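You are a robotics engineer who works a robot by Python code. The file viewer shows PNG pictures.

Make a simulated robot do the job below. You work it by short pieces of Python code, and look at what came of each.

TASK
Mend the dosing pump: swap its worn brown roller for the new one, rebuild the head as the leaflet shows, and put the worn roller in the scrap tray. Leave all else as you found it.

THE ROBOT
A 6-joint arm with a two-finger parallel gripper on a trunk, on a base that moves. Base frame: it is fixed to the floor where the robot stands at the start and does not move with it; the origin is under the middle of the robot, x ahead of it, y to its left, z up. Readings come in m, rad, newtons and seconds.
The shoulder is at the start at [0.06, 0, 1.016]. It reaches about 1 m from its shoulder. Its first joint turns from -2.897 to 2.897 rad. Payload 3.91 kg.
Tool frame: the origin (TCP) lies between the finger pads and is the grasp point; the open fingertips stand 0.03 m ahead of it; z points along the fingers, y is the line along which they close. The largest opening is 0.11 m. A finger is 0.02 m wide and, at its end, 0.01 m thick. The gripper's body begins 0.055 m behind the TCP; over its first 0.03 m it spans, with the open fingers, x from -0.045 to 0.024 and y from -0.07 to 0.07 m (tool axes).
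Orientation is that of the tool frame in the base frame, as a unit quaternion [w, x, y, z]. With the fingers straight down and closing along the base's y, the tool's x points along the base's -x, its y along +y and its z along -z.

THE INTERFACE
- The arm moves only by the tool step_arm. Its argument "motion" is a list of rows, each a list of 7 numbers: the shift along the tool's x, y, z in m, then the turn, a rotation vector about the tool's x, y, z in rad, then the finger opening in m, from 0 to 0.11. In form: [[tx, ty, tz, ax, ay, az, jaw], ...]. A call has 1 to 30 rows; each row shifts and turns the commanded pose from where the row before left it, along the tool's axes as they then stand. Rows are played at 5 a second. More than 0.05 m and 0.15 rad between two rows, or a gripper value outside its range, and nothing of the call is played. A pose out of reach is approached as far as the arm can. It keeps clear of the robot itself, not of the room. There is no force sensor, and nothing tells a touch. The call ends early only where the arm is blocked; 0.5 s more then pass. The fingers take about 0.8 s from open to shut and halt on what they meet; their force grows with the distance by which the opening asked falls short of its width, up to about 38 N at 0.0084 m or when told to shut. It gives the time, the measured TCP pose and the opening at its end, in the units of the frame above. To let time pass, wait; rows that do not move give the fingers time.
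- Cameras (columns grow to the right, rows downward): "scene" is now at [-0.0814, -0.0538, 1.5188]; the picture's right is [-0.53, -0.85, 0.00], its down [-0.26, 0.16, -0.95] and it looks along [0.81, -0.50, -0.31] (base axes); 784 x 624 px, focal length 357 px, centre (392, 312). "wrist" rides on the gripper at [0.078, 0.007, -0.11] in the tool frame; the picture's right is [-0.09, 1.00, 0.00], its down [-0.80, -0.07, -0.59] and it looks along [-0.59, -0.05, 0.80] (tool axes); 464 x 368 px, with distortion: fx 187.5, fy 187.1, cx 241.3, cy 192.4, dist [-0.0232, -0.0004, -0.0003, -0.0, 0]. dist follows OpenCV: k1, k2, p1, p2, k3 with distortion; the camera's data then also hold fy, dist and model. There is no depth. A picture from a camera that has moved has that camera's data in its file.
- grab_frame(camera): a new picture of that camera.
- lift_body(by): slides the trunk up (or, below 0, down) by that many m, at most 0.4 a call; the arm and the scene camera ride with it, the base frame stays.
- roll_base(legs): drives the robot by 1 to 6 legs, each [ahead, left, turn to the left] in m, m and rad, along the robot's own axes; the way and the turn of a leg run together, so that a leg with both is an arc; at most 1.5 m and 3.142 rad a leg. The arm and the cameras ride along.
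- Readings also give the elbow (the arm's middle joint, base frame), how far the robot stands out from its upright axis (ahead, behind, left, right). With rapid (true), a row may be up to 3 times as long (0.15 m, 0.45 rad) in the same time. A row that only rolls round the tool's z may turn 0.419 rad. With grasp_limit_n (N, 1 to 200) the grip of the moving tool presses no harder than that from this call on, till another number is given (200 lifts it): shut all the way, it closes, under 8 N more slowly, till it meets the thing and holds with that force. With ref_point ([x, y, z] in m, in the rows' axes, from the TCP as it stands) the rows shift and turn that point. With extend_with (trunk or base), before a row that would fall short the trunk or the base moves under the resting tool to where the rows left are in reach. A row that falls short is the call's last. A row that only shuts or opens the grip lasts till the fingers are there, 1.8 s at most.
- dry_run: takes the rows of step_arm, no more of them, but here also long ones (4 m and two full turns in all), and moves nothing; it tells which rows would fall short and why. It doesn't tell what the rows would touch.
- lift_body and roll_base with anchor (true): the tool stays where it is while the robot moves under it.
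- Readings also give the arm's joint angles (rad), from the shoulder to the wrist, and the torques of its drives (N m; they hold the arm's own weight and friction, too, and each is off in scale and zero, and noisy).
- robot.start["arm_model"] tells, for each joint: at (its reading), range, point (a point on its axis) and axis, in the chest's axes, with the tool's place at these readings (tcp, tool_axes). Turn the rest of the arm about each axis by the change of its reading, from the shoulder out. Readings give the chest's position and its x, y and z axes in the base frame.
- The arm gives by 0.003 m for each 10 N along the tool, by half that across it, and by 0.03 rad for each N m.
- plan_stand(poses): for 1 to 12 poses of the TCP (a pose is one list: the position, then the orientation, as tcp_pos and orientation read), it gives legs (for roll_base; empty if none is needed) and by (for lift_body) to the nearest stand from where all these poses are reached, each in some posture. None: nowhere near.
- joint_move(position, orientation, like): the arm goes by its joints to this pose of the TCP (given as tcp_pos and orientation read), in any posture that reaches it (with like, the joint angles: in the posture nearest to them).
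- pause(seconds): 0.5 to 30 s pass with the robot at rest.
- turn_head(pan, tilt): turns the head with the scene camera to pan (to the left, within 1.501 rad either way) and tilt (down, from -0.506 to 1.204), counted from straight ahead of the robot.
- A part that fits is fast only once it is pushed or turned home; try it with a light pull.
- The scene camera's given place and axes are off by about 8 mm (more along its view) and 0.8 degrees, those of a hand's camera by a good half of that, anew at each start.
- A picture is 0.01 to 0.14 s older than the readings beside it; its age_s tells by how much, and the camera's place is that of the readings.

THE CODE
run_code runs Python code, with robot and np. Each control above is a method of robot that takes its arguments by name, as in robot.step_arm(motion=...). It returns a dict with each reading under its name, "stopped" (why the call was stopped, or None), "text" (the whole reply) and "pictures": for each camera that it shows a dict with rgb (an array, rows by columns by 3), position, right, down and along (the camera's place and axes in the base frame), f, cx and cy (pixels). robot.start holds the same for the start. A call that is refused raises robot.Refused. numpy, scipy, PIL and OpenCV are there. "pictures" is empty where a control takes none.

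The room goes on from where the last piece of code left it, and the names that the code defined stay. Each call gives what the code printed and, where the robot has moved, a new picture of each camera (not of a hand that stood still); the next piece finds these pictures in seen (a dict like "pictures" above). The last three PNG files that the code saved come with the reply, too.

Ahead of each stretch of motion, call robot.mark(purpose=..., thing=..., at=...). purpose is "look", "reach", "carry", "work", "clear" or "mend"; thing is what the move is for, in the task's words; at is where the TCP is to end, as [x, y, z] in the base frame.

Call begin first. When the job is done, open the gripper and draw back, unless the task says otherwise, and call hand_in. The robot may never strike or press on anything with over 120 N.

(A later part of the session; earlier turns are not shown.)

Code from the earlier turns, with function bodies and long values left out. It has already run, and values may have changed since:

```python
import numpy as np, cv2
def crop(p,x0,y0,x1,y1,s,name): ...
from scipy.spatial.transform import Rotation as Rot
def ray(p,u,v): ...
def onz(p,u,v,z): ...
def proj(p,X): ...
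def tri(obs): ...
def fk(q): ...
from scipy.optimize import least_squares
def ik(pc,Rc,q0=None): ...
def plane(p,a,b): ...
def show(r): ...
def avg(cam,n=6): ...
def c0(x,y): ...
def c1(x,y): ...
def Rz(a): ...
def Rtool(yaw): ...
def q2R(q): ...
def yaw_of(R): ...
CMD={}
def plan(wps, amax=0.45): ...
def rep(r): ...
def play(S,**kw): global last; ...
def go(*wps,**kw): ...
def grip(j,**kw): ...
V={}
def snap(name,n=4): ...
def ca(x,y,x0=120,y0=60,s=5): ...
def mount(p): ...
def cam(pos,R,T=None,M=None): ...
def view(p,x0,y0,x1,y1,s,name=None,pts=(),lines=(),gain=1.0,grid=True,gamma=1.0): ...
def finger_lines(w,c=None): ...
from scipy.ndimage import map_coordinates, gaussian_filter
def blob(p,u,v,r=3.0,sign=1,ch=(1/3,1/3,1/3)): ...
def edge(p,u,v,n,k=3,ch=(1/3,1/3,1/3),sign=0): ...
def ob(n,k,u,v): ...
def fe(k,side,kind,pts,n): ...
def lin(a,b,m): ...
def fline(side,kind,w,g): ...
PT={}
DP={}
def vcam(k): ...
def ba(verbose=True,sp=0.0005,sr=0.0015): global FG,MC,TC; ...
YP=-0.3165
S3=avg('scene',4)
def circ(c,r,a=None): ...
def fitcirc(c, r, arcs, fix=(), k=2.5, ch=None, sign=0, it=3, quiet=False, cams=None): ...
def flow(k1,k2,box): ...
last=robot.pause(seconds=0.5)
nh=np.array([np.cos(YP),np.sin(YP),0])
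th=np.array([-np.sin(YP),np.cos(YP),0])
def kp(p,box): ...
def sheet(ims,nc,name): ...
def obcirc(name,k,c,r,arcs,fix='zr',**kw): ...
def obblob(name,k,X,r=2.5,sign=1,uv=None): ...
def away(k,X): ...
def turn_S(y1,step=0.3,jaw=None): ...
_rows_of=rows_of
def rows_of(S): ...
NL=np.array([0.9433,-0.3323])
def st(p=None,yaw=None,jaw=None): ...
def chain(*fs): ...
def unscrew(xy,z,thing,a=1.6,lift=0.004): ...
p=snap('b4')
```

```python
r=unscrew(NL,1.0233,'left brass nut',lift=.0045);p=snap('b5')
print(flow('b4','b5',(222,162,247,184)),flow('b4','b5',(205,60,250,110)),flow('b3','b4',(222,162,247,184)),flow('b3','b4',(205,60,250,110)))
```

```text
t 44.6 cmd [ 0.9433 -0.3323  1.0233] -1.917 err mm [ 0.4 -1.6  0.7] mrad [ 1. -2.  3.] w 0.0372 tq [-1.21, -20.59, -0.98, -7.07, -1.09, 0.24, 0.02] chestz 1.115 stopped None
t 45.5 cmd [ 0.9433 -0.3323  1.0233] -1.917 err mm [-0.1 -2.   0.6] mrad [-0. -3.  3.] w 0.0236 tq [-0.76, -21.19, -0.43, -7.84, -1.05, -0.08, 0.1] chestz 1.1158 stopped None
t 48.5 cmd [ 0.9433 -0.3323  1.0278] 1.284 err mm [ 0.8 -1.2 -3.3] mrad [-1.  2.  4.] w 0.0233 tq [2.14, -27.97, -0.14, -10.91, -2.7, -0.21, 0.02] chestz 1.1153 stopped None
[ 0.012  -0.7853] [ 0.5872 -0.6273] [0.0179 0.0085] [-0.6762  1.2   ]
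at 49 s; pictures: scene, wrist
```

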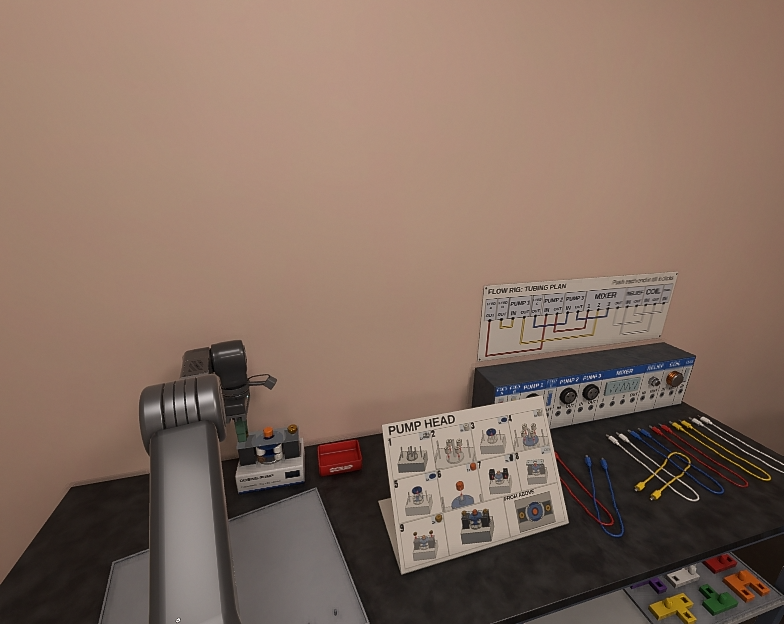

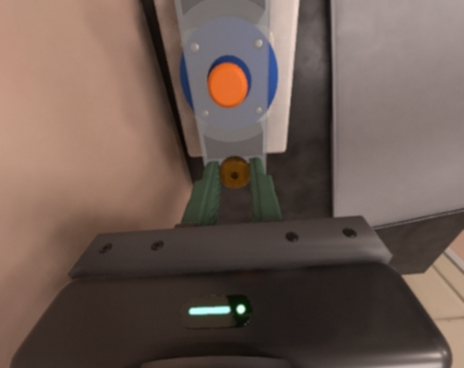

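```python
def flow(k1,k2,box):
    x0,y0,x1,y1=box;a,b=[gaussian_filter(V[k]['rgb'].astype(np.float32).mean(2),.7) for k in(k1,k2)]
    y,x=np.mgrid[y0:y1,x0:x1];t=a[y0:y1,x0:x1]
    m=cv2.matchTemplate(b[max(0,y0-10):y1+10,max(0,x0-10):x1+10],t,cv2.TM_CCOEFF_NORMED);j,i=np.unravel_index(m.argmax(),m.shape)
    from scipy.ndimage import spline_filter
    bs=spline_filter(b,3)
    f=lambda s:(map_coordinates(bs,[y+s[1],x+s[0]],order=3,prefilter=False)*s[2]+s[3]-t).ravel()
    return least_squares(f,[i-min(10,x0)+.01,j-min(10,y0)+.01,1,0],diff_step=None).x[:2]
def pnp(k,obs,sp=(.002,.002,.0005),sr=(.002,.002,.006)):
    X=np.array([o[0] for o in obs]);uv=np.array([o[1] for o in obs])
    f=lambda d:np.r_[((proj(cam(V[k]['mp']+d[:3],Rot.from_rotvec(d[3:]).as_matrix()@V[k]['mR']),X)-uv)/.3).ravel(),d[:3]/np.array(sp),d[3:]/np.array(sr)]
    s=least_squares(f,np.zeros(6),x_scale=1e-3);DP[k]=s.x;return s.x,np.sqrt((s.fun[:-6]**2).mean())*.3
for k in('t2','b2','b3','b4','b5'):
    obs=[(PT[n],blob(V[k],*proj(vcam(k),PT[n]),3.5,1)) for n in('pFL','pFR','pBL','pBR')]
    obs=[o for o in obs if np.linalg.norm(proj(vcam(k),o[0])-o[1])<4]
    a=away(k,PT['capT']);x=fitcirc(PT['capT'],.0116,{k:[(a-80,a+80)]},fix='z',quiet=True);obs.append((PT['capT'],proj(vcam(k),x[:3])))
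    d,e=pnp(k,obs);a=away(k,PT['nutLT'])
    x=fitcirc(PT['nutLT']+[0,0,.002],.0123,{k:[(a-50,a+50)]},fix='xyr',quiet=True)
    print(k,len(obs),np.round(d*1e3,1),round(e,2),'tcp z',V[k]['mp'][2]+d[2],'nut z',x[2])
S7=avg('scene',6);view(S7,220,400,315,470,12,'a.png',gain=1.6)
```

```text
t2 5 [ 0.1  0.4  0.   0.6 -0.9 -1.2] 0.17 tcp z 1.0298379920764973 nut z 1.0039686534652403
b2 3 [-1.1 -1.6  0.1 -0.  -0.3  0.1] 0.12 tcp z 1.0224098713143832 nut z 1.004839173241634
b3 4 [-0.9 -1.5 -0.2  0.5 -0.8  2. ] 0.18 tcp z 1.0221223639966115 nut z 1.0046248302596266
b4 5 [-0.1 -1.6  0.1  0.1 -0.6  4.1] 0.14 tcp z 1.0237886826195273 nut z 1.0051414712029363
b5 5 [-1.3 -0.9  0.3  0.1 -0.4  4. ] 0.18 tcp z 1.0247636082164495 nut z 1.0055823579810328
at 49 s; pictures: a.png
```

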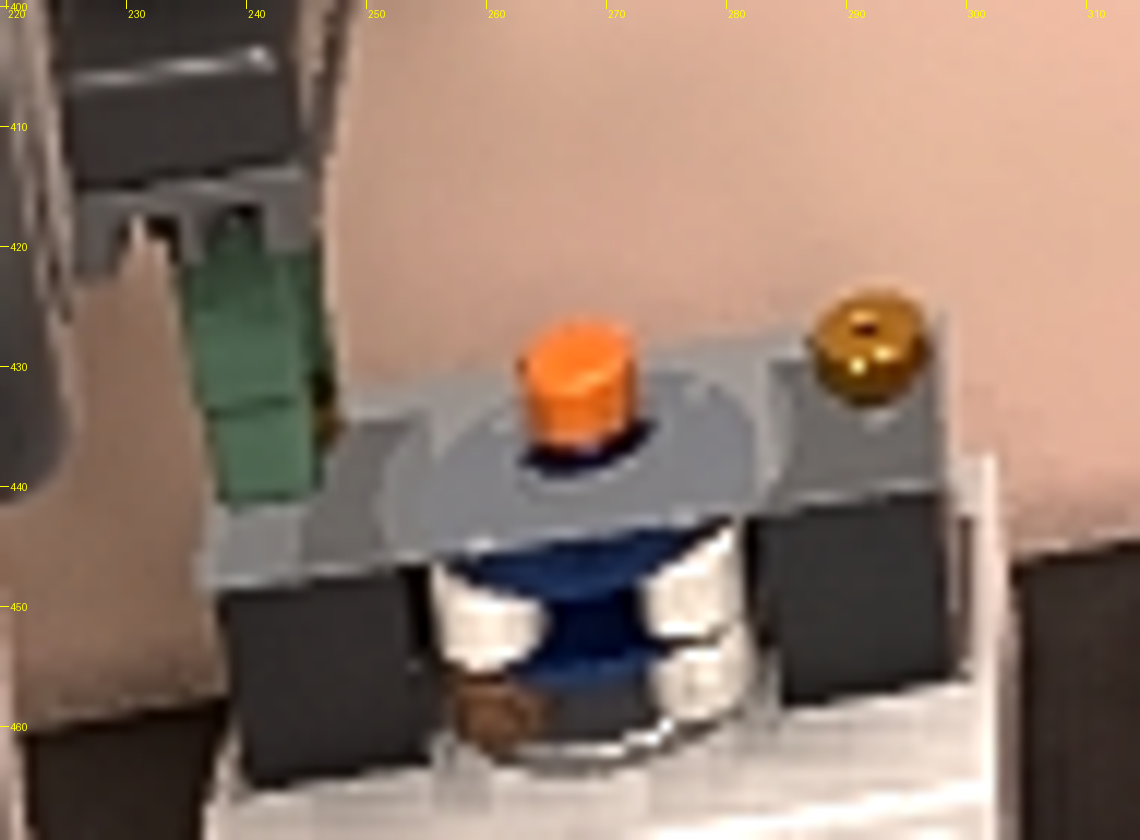

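```python
def unscrew(xy,z,thing,a=2.0,lift=0.004):
    robot.mark(purpose='work',thing=thing,at=[*xy,z+lift])
    play(chain(lambda:st([*xy,z]),lambda:st(jaw=.036),lambda:turn_S(YP-a,.4)))
    r0=grip(0.0,grasp_limit_n=30)
    r=play(chain(lambda:st([*xy,z+lift]),lambda:turn_S(YP+a,.35)))
    rise=r['tcp_pos'][2]-r0['tcp_pos'][2];print('rise',round(rise*1e3,1));return rise
z=1.0228
for i in range(2):
    rise=unscrew(NL,z,'left brass nut');z+=.0006
    if rise>.0025: break
p=snap('b6');view(p,190,135,280,205,7,'a.png',gain=1.6)
```

```text
t 51.7 cmd [ 0.9433 -0.3323  1.0228] -2.317 err mm [ 0.7 -1.3 -0.6] mrad [ 2. -4. -2.] w 0.0364 tq [-1.19, -20.71, -0.38, -7.13, -1.18, 0.24, 0.02] chestz 1.1149 stopped None
t 52.9 cmd [ 0.9433 -0.3323  1.0228] -2.317 err mm [-0.9 -2.  -0.7] mrad [ 1. -2. -2.] w 0.0248 tq [-2.1, -21.45, -0.07, -6.7, -0.72, 0.47, 0.09] chestz 1.1149 stopped None
t 56.2 cmd [ 0.9433 -0.3323  1.0268] 1.683 err mm [ 0.  -1.  -2.7] mrad [ 7. -1.  6.] w 0.0247 tq [1.86, -26.05, -0.41, -9.96, -2.46, 0.0, 0.04] chestz 1.1139 stopped None
rise 2.0
t 59.5 cmd [ 0.9433 -0.3323  1.0234] -2.317 err mm [-0.4 -1.5  0.8] mrad [0. 0. 2.] w 0.0358 tq [-0.02, -21.08, -0.34, -7.04, -1.19, 0.15, 0.05] chestz 1.1151 stopped None
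t 60.4 cmd [ 0.9433 -0.3323  1.0234] -2.317 err mm [-0.3 -1.5  0.5] mrad [-1. -3.  0.] w 0.0243 tq [0.24, -21.54, -0.39, -6.22, -1.21, 0.56, -0.03] chestz 1.1151 stopped None
t 63.6 cmd [ 0.9433 -0.3323  1.0274] 1.683 err mm [-0.7 -1.9 -2.8] mrad [ 6. -5.  3.] w 0.0244 tq [1.25, -25.7, -0.29, -9.87, -2.7, 0.11, 0.13] chestz 1.1147 stopped None
rise 0.7
at 64 s; pictures: scene, wrist, a.png
```

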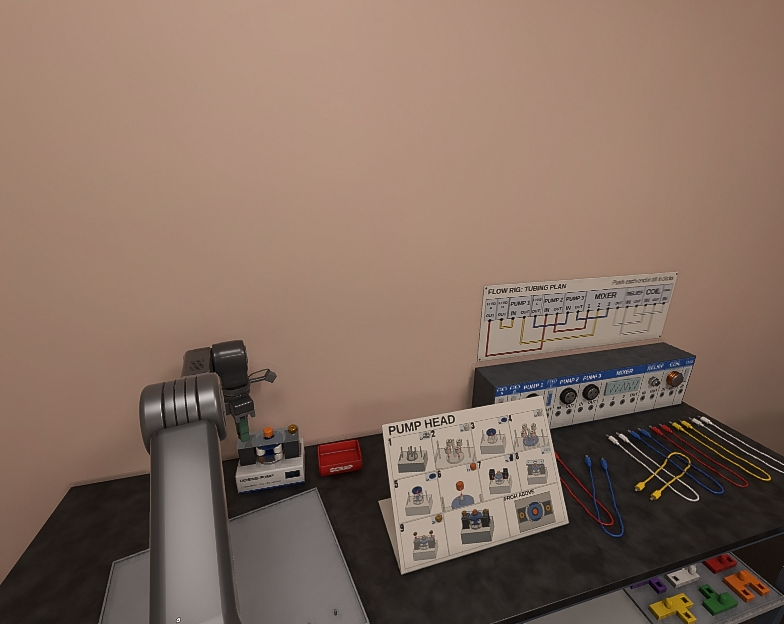

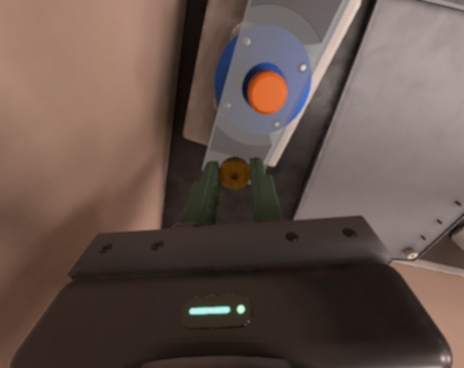

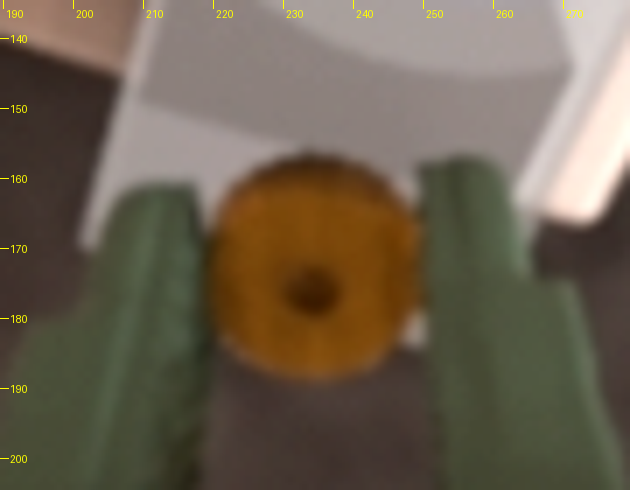

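```python
def pump_pnp(k,names=('pFL','pFR','pBL','pBR'),cap=True):
    for _ in range(2):
        obs=[]
        for n in names:
            q=proj(vcam(k),PT[n])
            if 6<q[0]<458 and 6<q[1]<215:
                b=blob(V[k],*q,3.5,1)
                if np.linalg.norm(q-b)<4: obs.append((PT[n],b))
        if cap:
            a=away(k,PT['capT']);x=fitcirc(PT['capT'],.0116,{k:[(a-80,a+80)]},fix='z',quiet=True);obs.append((PT['capT'],proj(vcam(k),x[:3])))
        d,e=pnp(k,obs)
    return d,e,len(obs)
def nutz(k,n='nutLT',z0=.003):
    d,e,m=pump_pnp(k);a=away(k,PT[n])
    x=fitcirc(PT[n]+[0,0,z0],.0123,{k:[(a-50,a+50)]},fix='xyr',quiet=True)
    print(k,m,np.round(d*1e3,1),round(e,2),'tcp z',round(V[k]['mp'][2]+d[2],4),'nut z',round(x[2],4))
for k in('t2','b2','b4','b5','b6'): nutz(k)
S8=avg('scene',6);sheet([view(S,225,415,305,460,16,gain=1.8,grid=False) for S in(S3,S8)],1,'a.png')
```

```text
t2 5 [ 0.2  0.4  0.   0.6 -0.9 -1.3] 0.18 tcp z 1.0298 nut z 1.004
b2 5 [-1.  -1.6  0.   0.2 -1.   0.5] 0.19 tcp z 1.0223 nut z 1.0048
b4 5 [-0.  -1.7  0.2  0.  -0.9  2.8] 0.19 tcp z 1.0239 nut z 1.0051
b5 5 [-1.2 -0.9  0.2  0.2 -0.8  3.9] 0.22 tcp z 1.0247 nut z 1.0055
b6 5 [-0.1 -0.8  1.1 -0.9  0.3  4.8] 0.34 tcp z 1.0257 nut z 1.007
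at 64 s; pictures: a.png
```

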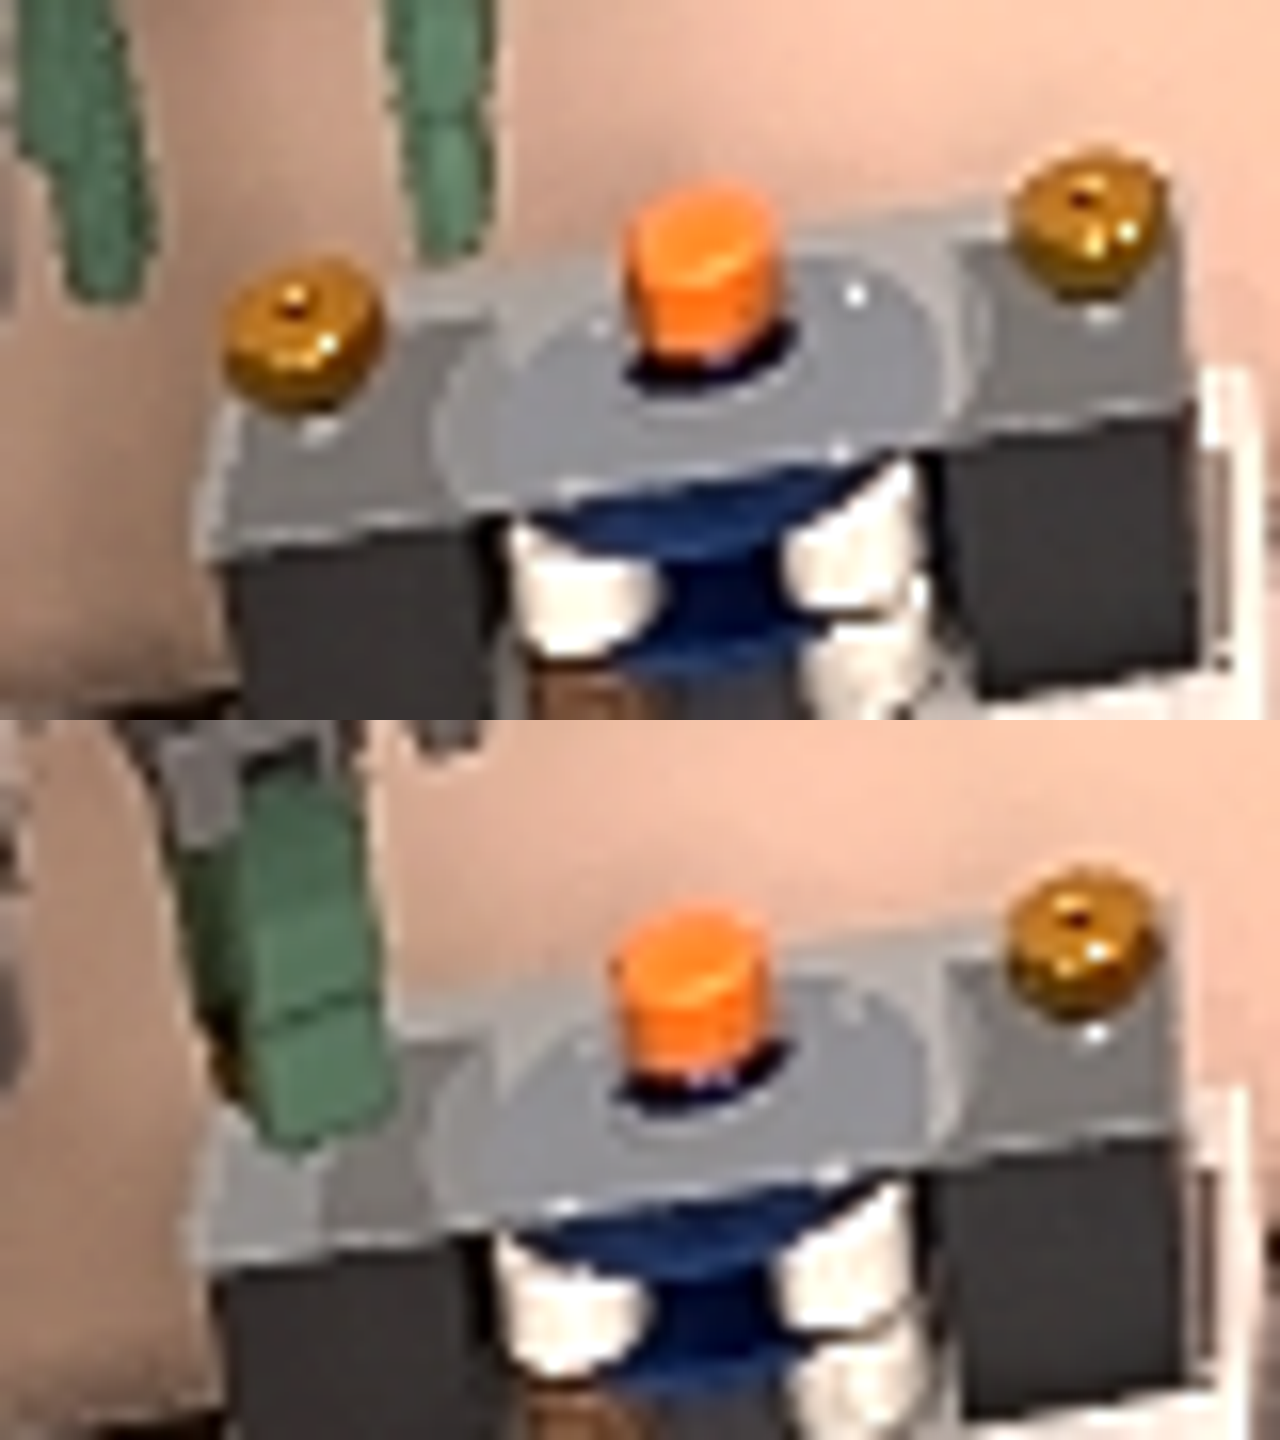

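```python
TURNS={'L':1.2+3.2*3+8}
for i in range(3):
    rise=unscrew(NL,z,'left brass nut');z+=.00064;TURNS['L']+=4
    if last['tcp_pos'][2]>CMD['p'][2]-.0012: break
p=snap('b7');nutz('b7',z0=.006);print(TURNS)
```

```text
t 66.7 cmd [ 0.9433 -0.3323  1.024 ] -2.317 err mm [-1.3 -1.7 -0.2] mrad [ 4. -0.  2.] w 0.0364 tq [-1.25, -21.06, -0.67, -7.49, -1.25, 0.26, 0.05] chestz 1.1151 stopped None
t 67.9 cmd [ 0.9433 -0.3323  1.024 ] -2.317 err mm [-1.7 -1.2 -0.1] mrad [ 4. -5.  2.] w 0.0235 tq [0.67, -21.13, 0.02, -7.02, -1.59, 0.12, 0.06] chestz 1.1151 stopped None
t 71.1 cmd [ 0.9433 -0.3323  1.028 ] 1.683 err mm [ 0.  -2.7  0. ] mrad [ 3. -3.  3.] w 0.0234 tq [-0.45, -21.54, -0.4, -7.62, -1.48, 0.16, 0.07] chestz 1.1151 stopped None
rise 4.1
b7 5 [-0.6 -0.3  1.  -1.   0.5  0.4] 0.35 tcp z 1.029 nut z 1.0097
{'L': 22.8}
at 71 s; pictures: scene, wrist
```

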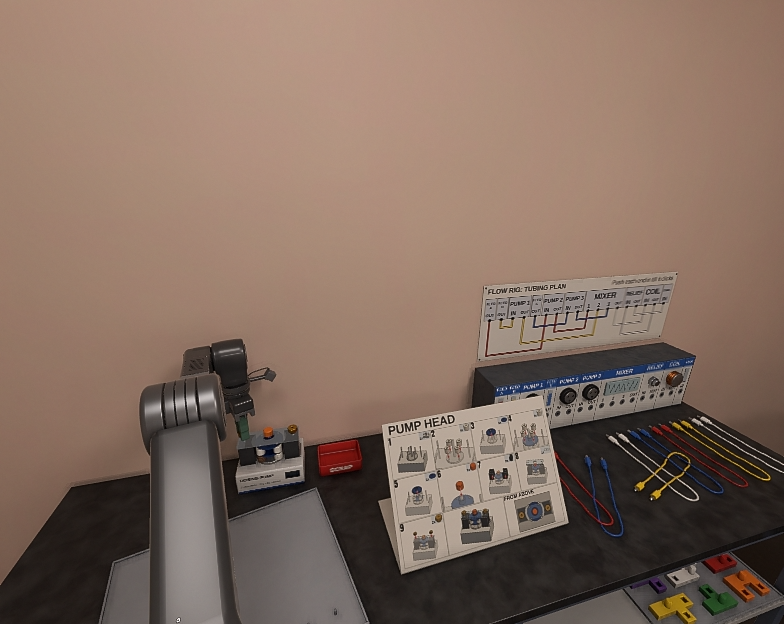

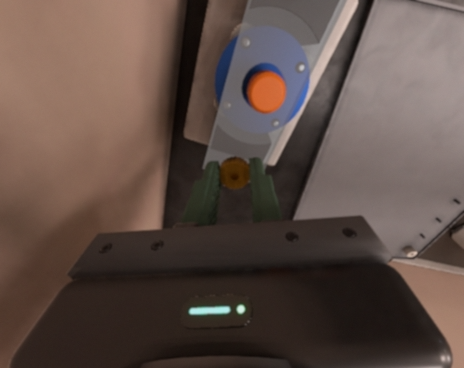

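```python
C0=np.array([0.9222,-0.3935,0])
def nt(n,t,z): return C0+n*nh+t*th+[0,0,z]
SLOT=dict(nutL=(-.20,.19),nutR=(-.185,.13),cover=(-.30,.16),blkL=(-.315,.015),blkR=(-.315,-.085),cap=(-.235,.085),disc2=(-.235,.01),disc1=(-.235,-.08),r0=(-.165,.07),r1=(-.165,.015),r2=(-.155,-.04),r3=(-.15,-.09),worn=(-.375,.085))
s=SLOT['nutL']
robot.mark(purpose='carry',thing='left brass nut',at=nt(*s,.902).tolist())
go(dict(p=[0.9433,-0.3330,1.048],v=.04),dict(p=[0.9433,-0.3330,1.068],v=.12,r=.018),dict(p=nt(-.12,.14,1.05),yaw=YP+1.0,v=.22,r=.06),dict(p=nt(*s,.96),yaw=YP,v=.22,r=.03),dict(p=nt(*s,.914),v=.12))
p=snap('c0');view(p,190,125,280,205,8,'a.png',gain=1.3)
S9=avg('scene',6);view(S9,225,415,305,470,14,'b.png',gain=1.6)
```

```text
t 76.6 cmd [ 0.7913 -0.1507  0.914 ] -0.317 err mm [-1.1 -2.2 -0.3] mrad [-0. -2.  7.] w 0.0234 tq [-0.07, -17.34, -0.31, -4.96, -0.82, 0.14, 0.02] chestz 1.116 stopped None
at 77 s; pictures: scene, wrist, a.png, b.png
```

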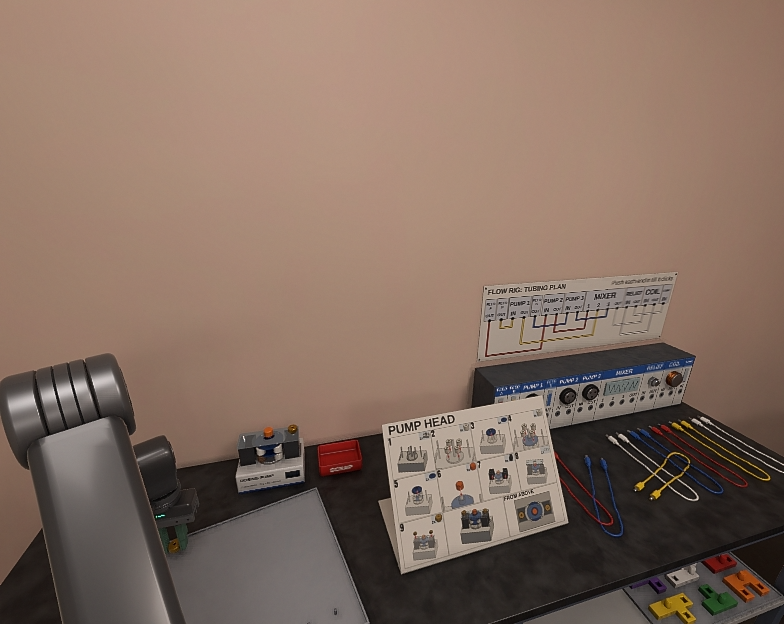

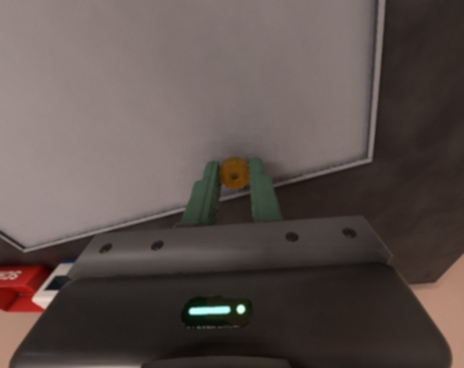

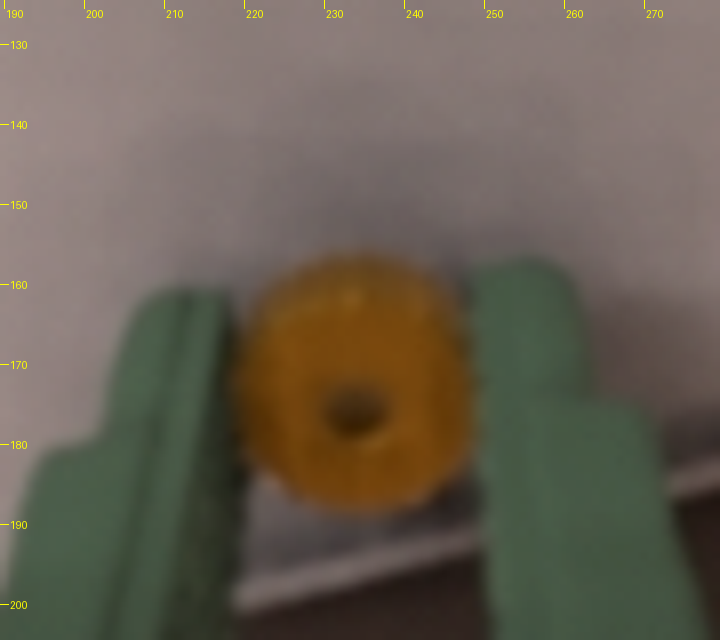

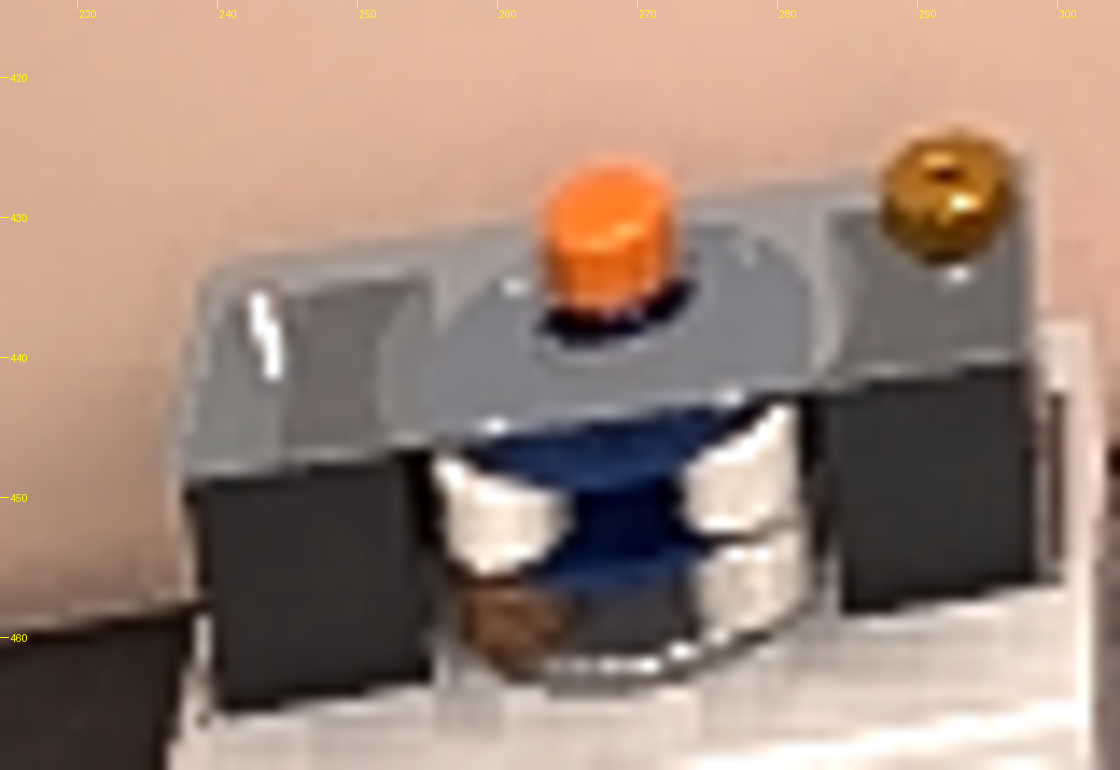

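```python
r=go(dict(p=nt(*s,.9),v=.025))
p=snap('c1');print(flow('c0','c1',(222,162,247,184)))
```

```text
t 78.3 cmd [ 0.7913 -0.1507  0.9   ] -0.317 err mm [-1.  -1.8  0.4] mrad [-0. -2.  7.] w 0.0234 tq [-0.45, -15.51, -0.45, -3.02, -0.37, 0.15, 0.1] chestz 1.116 stopped None
[0.08  0.318]
at 78 s; pictures: scene, wrist
```

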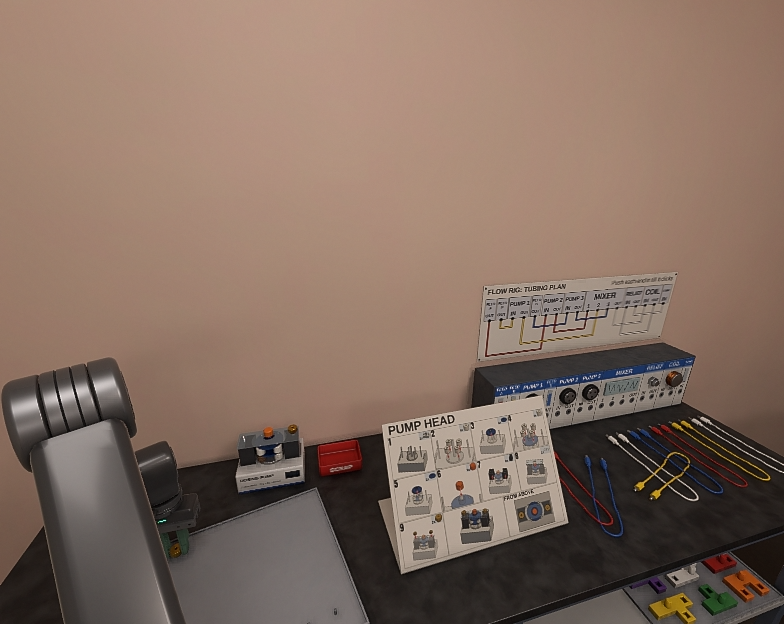

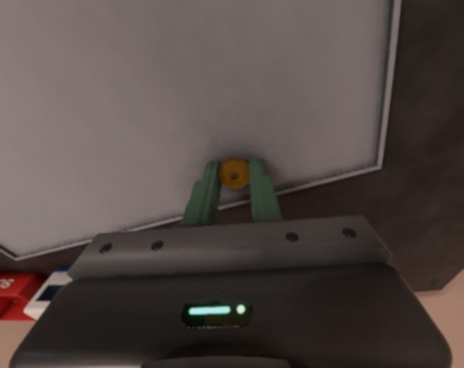

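```python
PARK={}
robot.mark(purpose='clear',thing='left brass nut',at=nt(*s,.94).tolist())
grip(.04);snap('park_nutL');PARK['nutL']=dict(p=CMD['p'].copy(),yaw=CMD['yaw'])
NR=np.array([0.9035,-0.4521])
robot.mark(purpose='reach',thing='right brass nut',at=[*NR,1.02])
go(dict(p=nt(*s,.96),v=.15,r=.03),dict(p=nt(-.10,.03,1.07),yaw=YP-1.1,v=.24,r=.06),dict(p=[*NR,1.07],yaw=YP-2.0,v=.22,r=.02),dict(p=[*NR,1.042],v=.08))
p=snap('d0');a=away('d0',PT['nutRT'])
x=fitcirc(PT['nutRT'],.0123,{'d0':[(a-85,a+85)]},fix='z');print(x[:3]-p['mp'])
view(p,150,80,330,220,7,'a.png',gain=1.5,lines=[proj(vcam('d0'),circ(x[:3],x[3]))],pts=[proj(vcam('d0'),PT[n]) for n in PT])
sheet([view(V[k],190,125,280,205,6,gain=1.3) for k in('c1','park_nutL')],2,'b.png')
```

```text
t 79.3 cmd [ 0.7913 -0.1507  0.9   ] -0.317 err mm [-0.9 -2.3 -0.2] mrad [ 0.  0. -1.] w 0.0404 tq [-0.16, -17.82, -0.42, -4.1, -0.94, 0.23, 0.04] chestz 1.1159 stopped None
t 84.4 cmd [ 0.9035 -0.4521  1.042 ] -2.317 err mm [ 0.5 -1.7  1.3] mrad [ 5. -2.  2.] w 0.0404 tq [-1.0, -20.37, -0.64, -7.05, -1.2, 0.24, 0.08] chestz 1.1152 stopped None
circle [ 0.9034 -0.4539  1.0024  0.0122] n 22 rms 0.12
[-0.0006 -0.0001 -0.0409]
at 84 s; pictures: scene, wrist, a.png, b.png
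```

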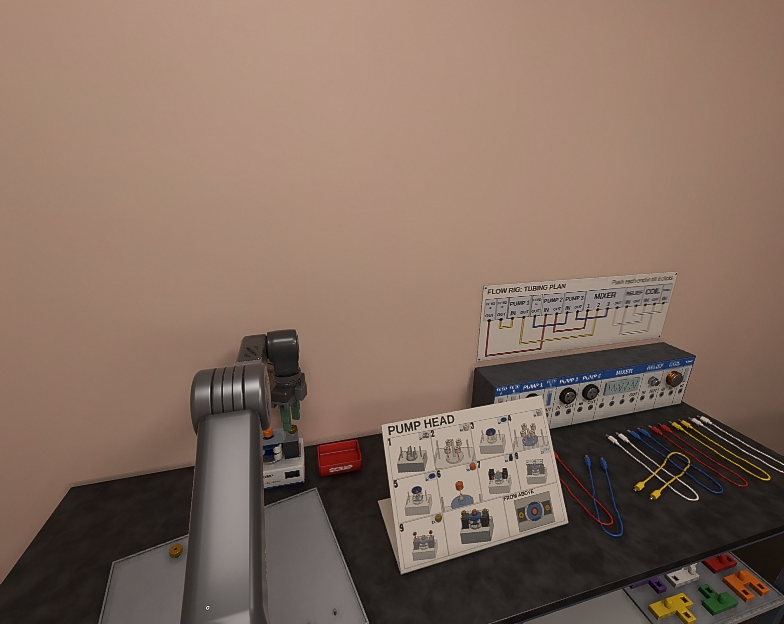

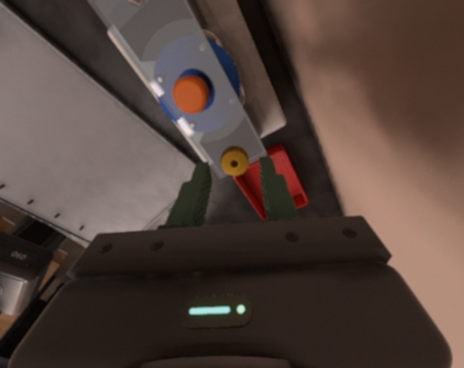

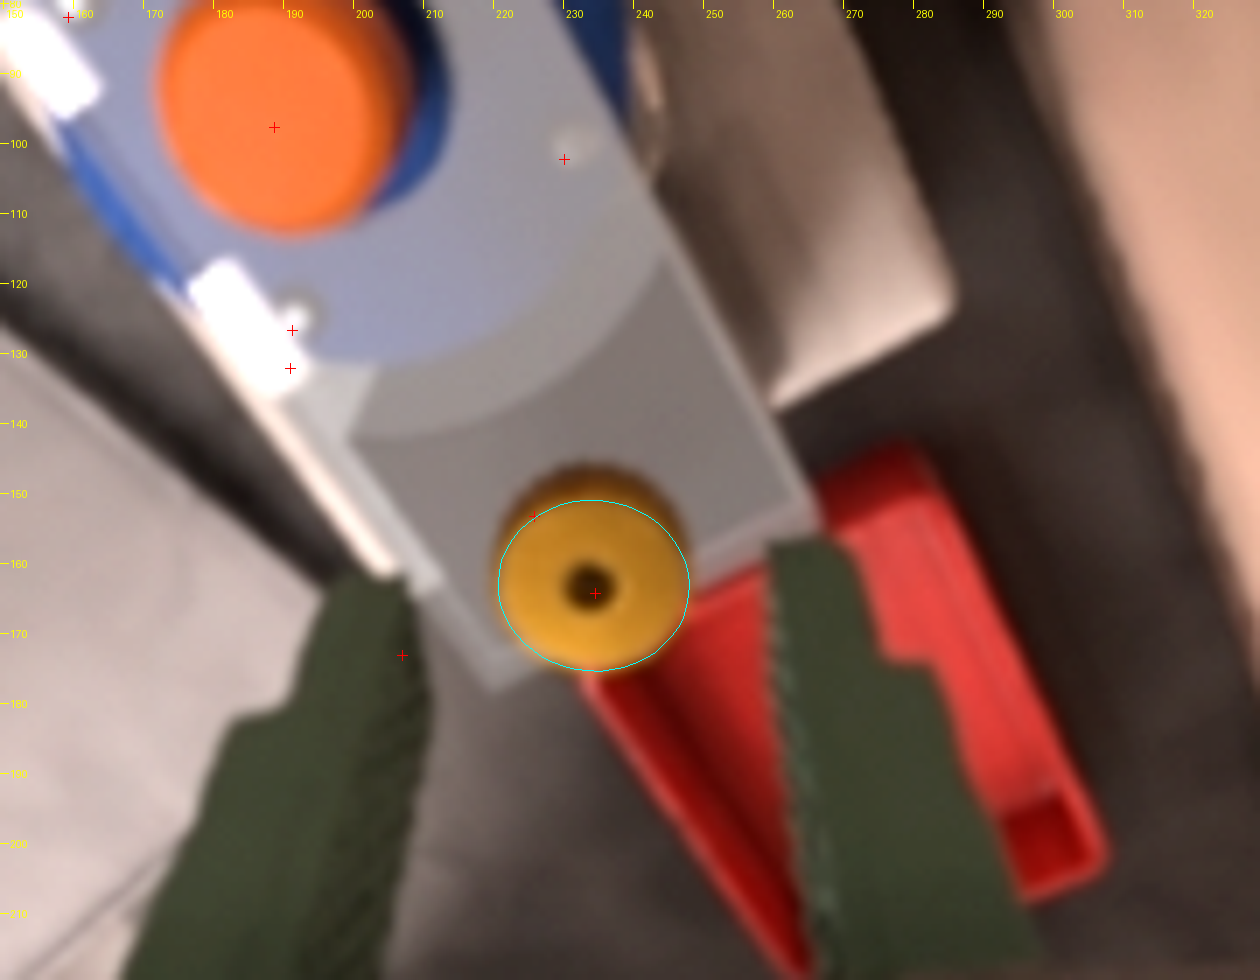

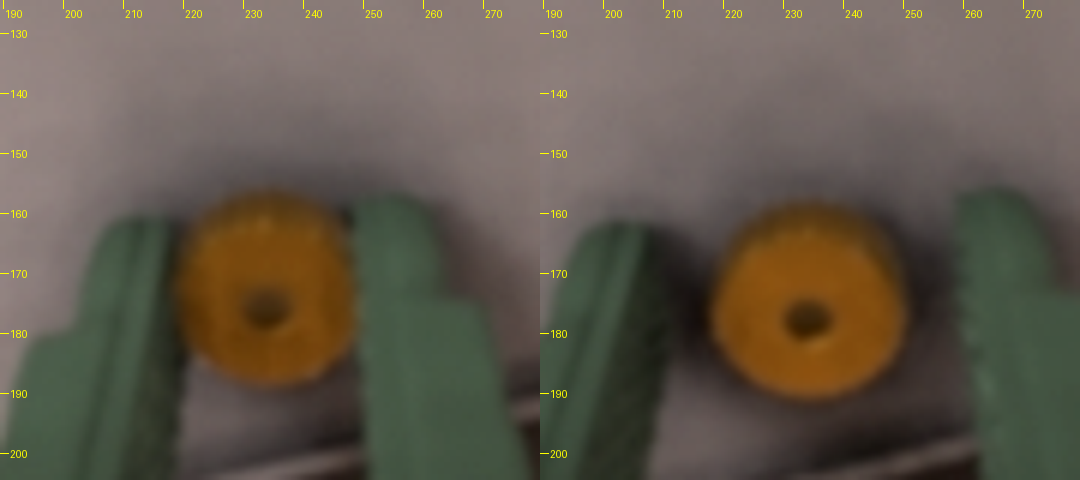

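```python
NR=np.array([0.9032,-0.4523]);z=1.020
go(dict(p=[*NR,z],jaw=.037,v=.05))
grip(0.0,grasp_limit_n=30);snap('d1')
robot.mark(purpose='work',thing='right brass nut',at=[*NR,1.026])
play(chain(lambda:st([*NR,z+.002]),lambda:turn_S(YP+2.0,.35)));TURNS['R']=4
snap('d2');print(flow('d1','d2',(222,162,247,184)))
for i in range(3):
    z+=.00064;unscrew(NR,z,'right brass nut',lift=.003 );TURNS['R']+=4
p=snap('d3');view(p,190,135,280,205,7,'a.png',gain=1.6)
```

```text
t 85.6 cmd [ 0.9032 -0.4523  1.02  ] -2.317 err mm [ 1.1 -1.1 -0.8] mrad [ 4. -5.  2.] w 0.0371 tq [-0.79, -21.29, -0.73, -6.72, -1.14, 0.19, 0.08] chestz 1.1152 stopped None
t 86.6 cmd [ 0.9032 -0.4523  1.02  ] -2.317 err mm [-1.1 -1.1 -1. ] mrad [ 7. -1.  2.] w 0.0243 tq [-0.06, -22.42, -0.08, -8.75, -1.62, -0.21, 0.06] chestz 1.1151 stopped None
t 89.8 cmd [ 0.9032 -0.4523  1.022 ] 1.683 err mm [ 1.3  1.6 -1.6] mrad [8. 0. 5.] w 0.0234 tq [4.1, -23.25, -0.24, -8.77, -2.73, -0.43, 0.02] chestz 1.1154 stopped None
[-2.937  8.084]
t 93.0 cmd [ 0.9032 -0.4523  1.0206] -2.317 err mm [-0.2 -1.1 -1.1] mrad [-1. -3.  0.] w 0.0364 tq [-0.27, -21.1, -0.26, -6.68, -1.18, 0.11, 0.03] chestz 1.1152 stopped None
t 93.9 cmd [ 0.9032 -0.4523  1.0206] -2.317 err mm [-0.5 -0.8 -1.1] mrad [-1.  2.  0.] w 0.0234 tq [0.05, -21.65, -0.88, -7.19, -1.48, -0.04, 0.1] chestz 1.1152 stopped None
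t 97.1 cmd [ 0.9032 -0.4523  1.0236] 1.683 err mm [ 0.1 -0.1 -2.6] mrad [6. 0. 6.] w 0.0233 tq [4.43, -25.28, -0.29, -9.52, -2.98, -0.09, 0.05] chestz 1.1143 stopped None
rise 1.5
t 100.3 cmd [ 0.9032 -0.4523  1.0213] -2.317 err mm [ 0.2 -2.5  0.6] mrad [3. 3. 2.] w 0.0358 tq [0.05, -21.37, -0.45, -7.24, -1.04, 0.18, 0.07] chestz 1.1154 stopped None
t 101.3 cmd [ 0.9032 -0.4523  1.0213] -2.317 err mm [-0.1 -0.2 -1.2] mrad [4. 2. 5.] w 0.0235 tq [1.95, -21.21, -0.37, -7.18, -1.9, 0.12, -0.02] chestz 1.1154 stopped None
t 104.5 cmd [ 0.9032 -0.4523  1.0243] 1.683 err mm [-0.1  0.4 -2.4] mrad [1. 1. 6.] w 0.0234 tq [3.99, -25.17, -0.18, -9.08, -2.98, 0.14, 0.04] chestz 1.1143 stopped None
rise 1.8
t 107.9 cmd [ 0.9032 -0.4523  1.0219] -2.317 err mm [ 0.5 -1.4 -0.2] mrad [2. 1. 0.] w 0.0361 tq [-1.06, -20.66, -0.36, -7.24, -1.26, 0.13, 0.04] chestz 1.1162 stopped None
t 109.0 cmd [ 0.9032 -0.4523  1.0219] -2.317 err mm [-1.  -0.7 -1.1] mrad [ 1. -2.  2.] w 0.0233 tq [-0.13, -21.66, -0.3, -6.89, -1.45, -0.17, 0.13] chestz 1.1162 stopped None
t 112.1 cmd [ 0.9032 -0.4523  1.0249] 1.683 err mm [ 0.2 -0.3 -2.9] mrad [8. 0. 6.] w 0.0232 tq [4.32, -23.9, -0.76, -9.53, -3.07, -0.29, 0.1] chestz 1.1148 stopped None
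rise 1.2
at 112 s; pictures: scene, wrist, a.png
```

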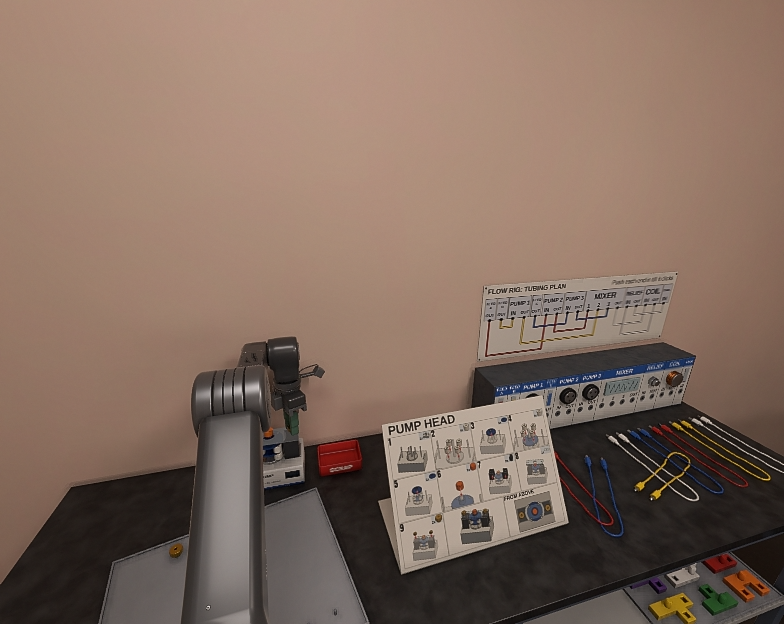

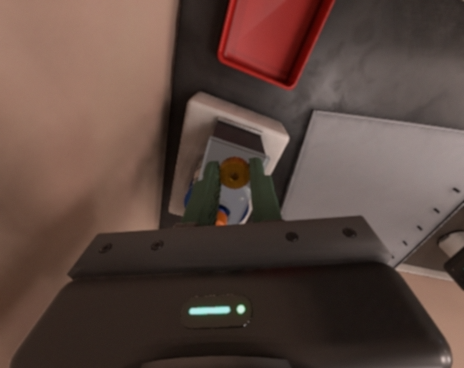

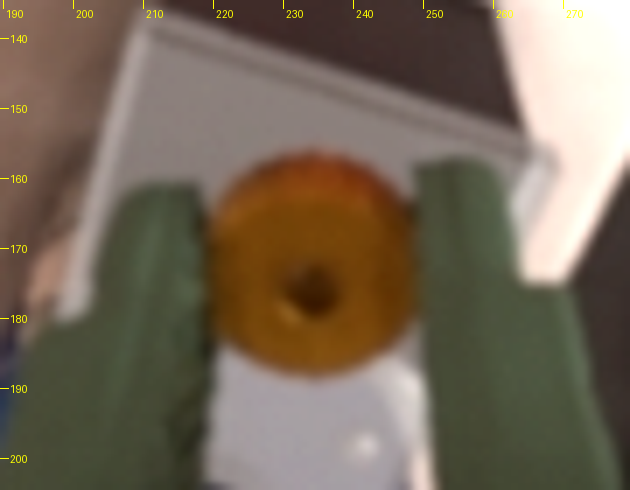

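```python
NR=np.array([0.9032,-0.4514])
for i in range(3):
    z+=.00064;unscrew(NR,z,'right brass nut',lift=.004);TURNS['R']+=4
    if last['tcp_pos'][2]>CMD['p'][2]-.0017 and last['joint torques'][3]>-8.6: break
p=snap('d4');print(TURNS)
```

```text
t 115.5 cmd [ 0.9032 -0.4514  1.0226] -2.317 err mm [ 0.6 -1.3 -0.3] mrad [ 4. -5.  2.] w 0.036 tq [-1.47, -21.38, -0.09, -7.35, -0.98, 0.06, 0.03] chestz 1.1149 stopped None
t 116.6 cmd [ 0.9032 -0.4514  1.0226] -2.317 err mm [ 0.4 -1.3 -0.5] mrad [ 4. -5.  2.] w 0.0235 tq [0.4, -20.57, -0.6, -7.43, -1.08, 0.25, 0.03] chestz 1.1149 stopped None
t 119.9 cmd [ 0.9032 -0.4514  1.0266] 1.683 err mm [ 0.9 -1.7  1.5] mrad [ 6. -5. 10.] w 0.0234 tq [2.17, -21.0, -0.28, -7.31, -2.01, -0.22, 0.03] chestz 1.1149 stopped None
rise 6.0
{'L': 22.8, 'R': 20}
at 120 s; pictures: scene, wrist
```

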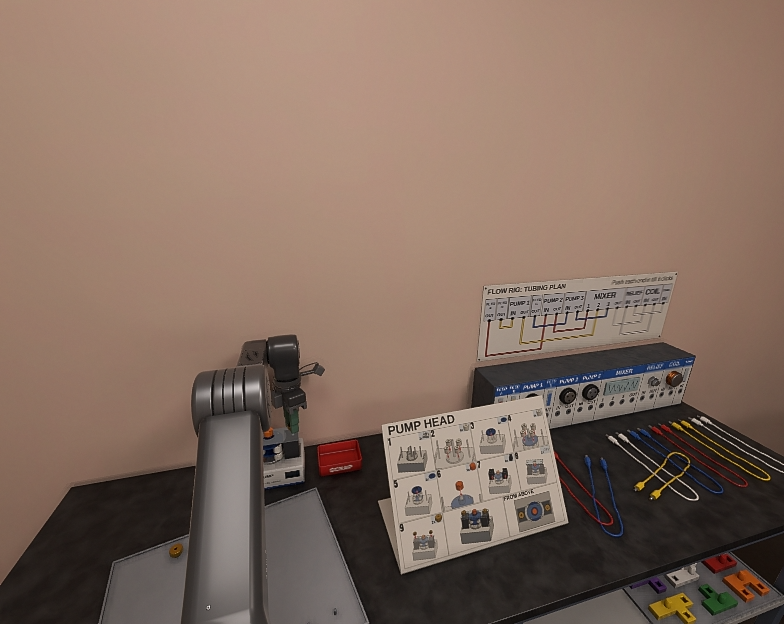

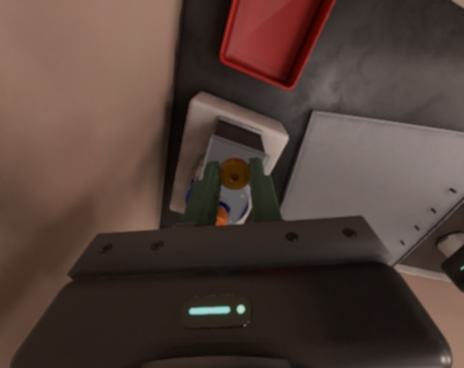

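```python
s=SLOT['nutR']
robot.mark(purpose='carry',thing='right brass nut',at=nt(*s,.899).tolist())
go(dict(p=[*NR,1.048],v=.04),dict(p=[*NR,1.068],v=.12,r=.018),dict(p=nt(-.10,0.02,1.06),yaw=YP+1.8,v=.22,r=.06),dict(p=nt(*s,.96),yaw=YP+np.pi/2,v=.22,r=.03),dict(p=nt(*s,.908),v=.12),dict(p=nt(*s,.8990),v=.025))
snap('c2')
```

```text
t 124.2 cmd [ 0.7869 -0.2124  0.899 ] 1.254 err mm [-0.3 -0.7  0.3] mrad [ 0. -7.  3.] w 0.0234 tq [0.47, -16.33, -0.11, -4.28, -0.86, 0.16, 0.0] chestz 1.1146 stopped None
at 124 s; pictures: scene, wrist
```

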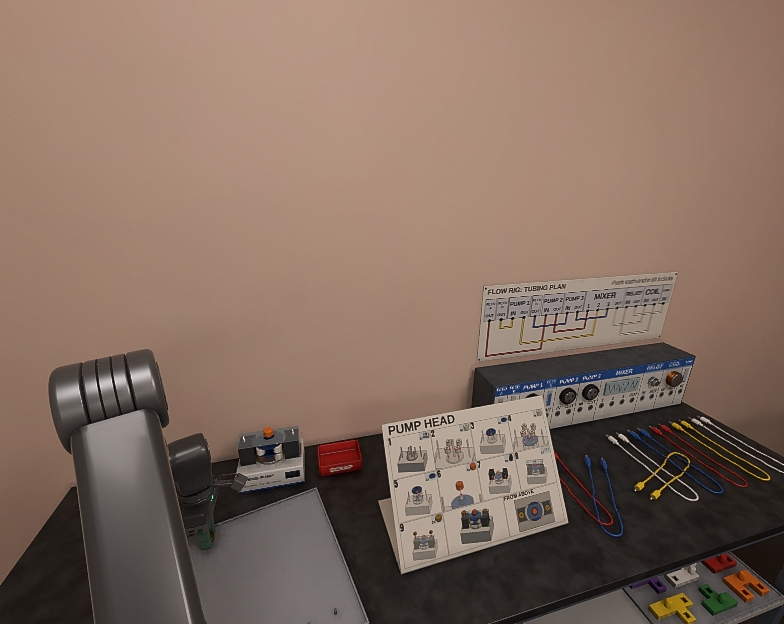

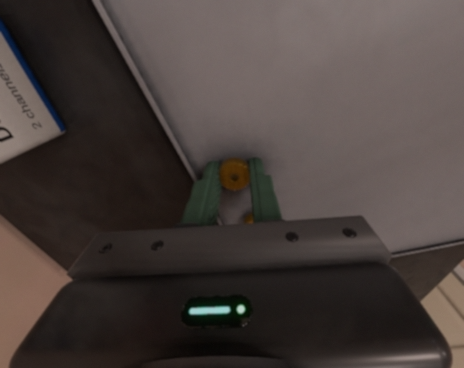

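```python
robot.mark(purpose='clear',thing='right brass nut',at=nt(*s,.94).tolist())
grip(.04);snap('park_nutR');PARK['nutR']=dict(p=CMD['p'].copy(),yaw=CMD['yaw'])
PC=np.r_[PT['capT'][:2],0];dv=PT['nutLT']-PT['nutRT'];PY=np.arctan2(-dv[0],dv[1]);print(PC,PY)
def pf(n,t,z): return PC+n*np.array([np.cos(PY),np.sin(PY),0])+t*np.array([-np.sin(PY),np.cos(PY),0])+[0,0,z]
def rect(n,t0,t1,z,f=None): f=f or pf;return np.array([f(-n,t0,z),f(-n,t1,z),f(n,t1,z),f(n,t0,z),f(-n,t0,z)])
def dense(P,m=12): return np.concatenate([np.linspace(a,b,m) for a,b in zip(P[:-1],P[1:])])
for k in('b2','b6'): 
    a=away(k,PC)
dk=fitcirc(pf(0,0,.972),.036,{'b2':[(-20,20),(160,200)],'b6':[(-30,25),(155,210)],'t2':[(-10,25),(155,200)]},k=3)
ims=[]
for k,b in(('b2',(160,0,310,170)),('t2',(90,0,280,190))):
    c=vcam(k);ims.append(view(V[k],*b,5,gain=1.3,lines=[proj(c,dense(rect(.027,-.078,.078,.983))),proj(c,circ(dk[:3],dk[3]))]))
sheet(ims,2,'a.png')
```

```text
t 125.0 cmd [ 0.7869 -0.2124  0.899 ] 1.254 err mm [-0.6 -1.1 -0.9] mrad [ 1. -4.  1.] w 0.0401 tq [-0.54, -16.93, -0.42, -4.88, -0.92, 0.29, 0.03] chestz 1.1146 stopped None
[ 0.9226 -0.3943  0.    ] -0.3171757164599415
circle [ 0.9229 -0.3943  0.9749  0.0357] n 37 rms 0.75
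at 125 s; pictures: scene, wrist, a.png
```

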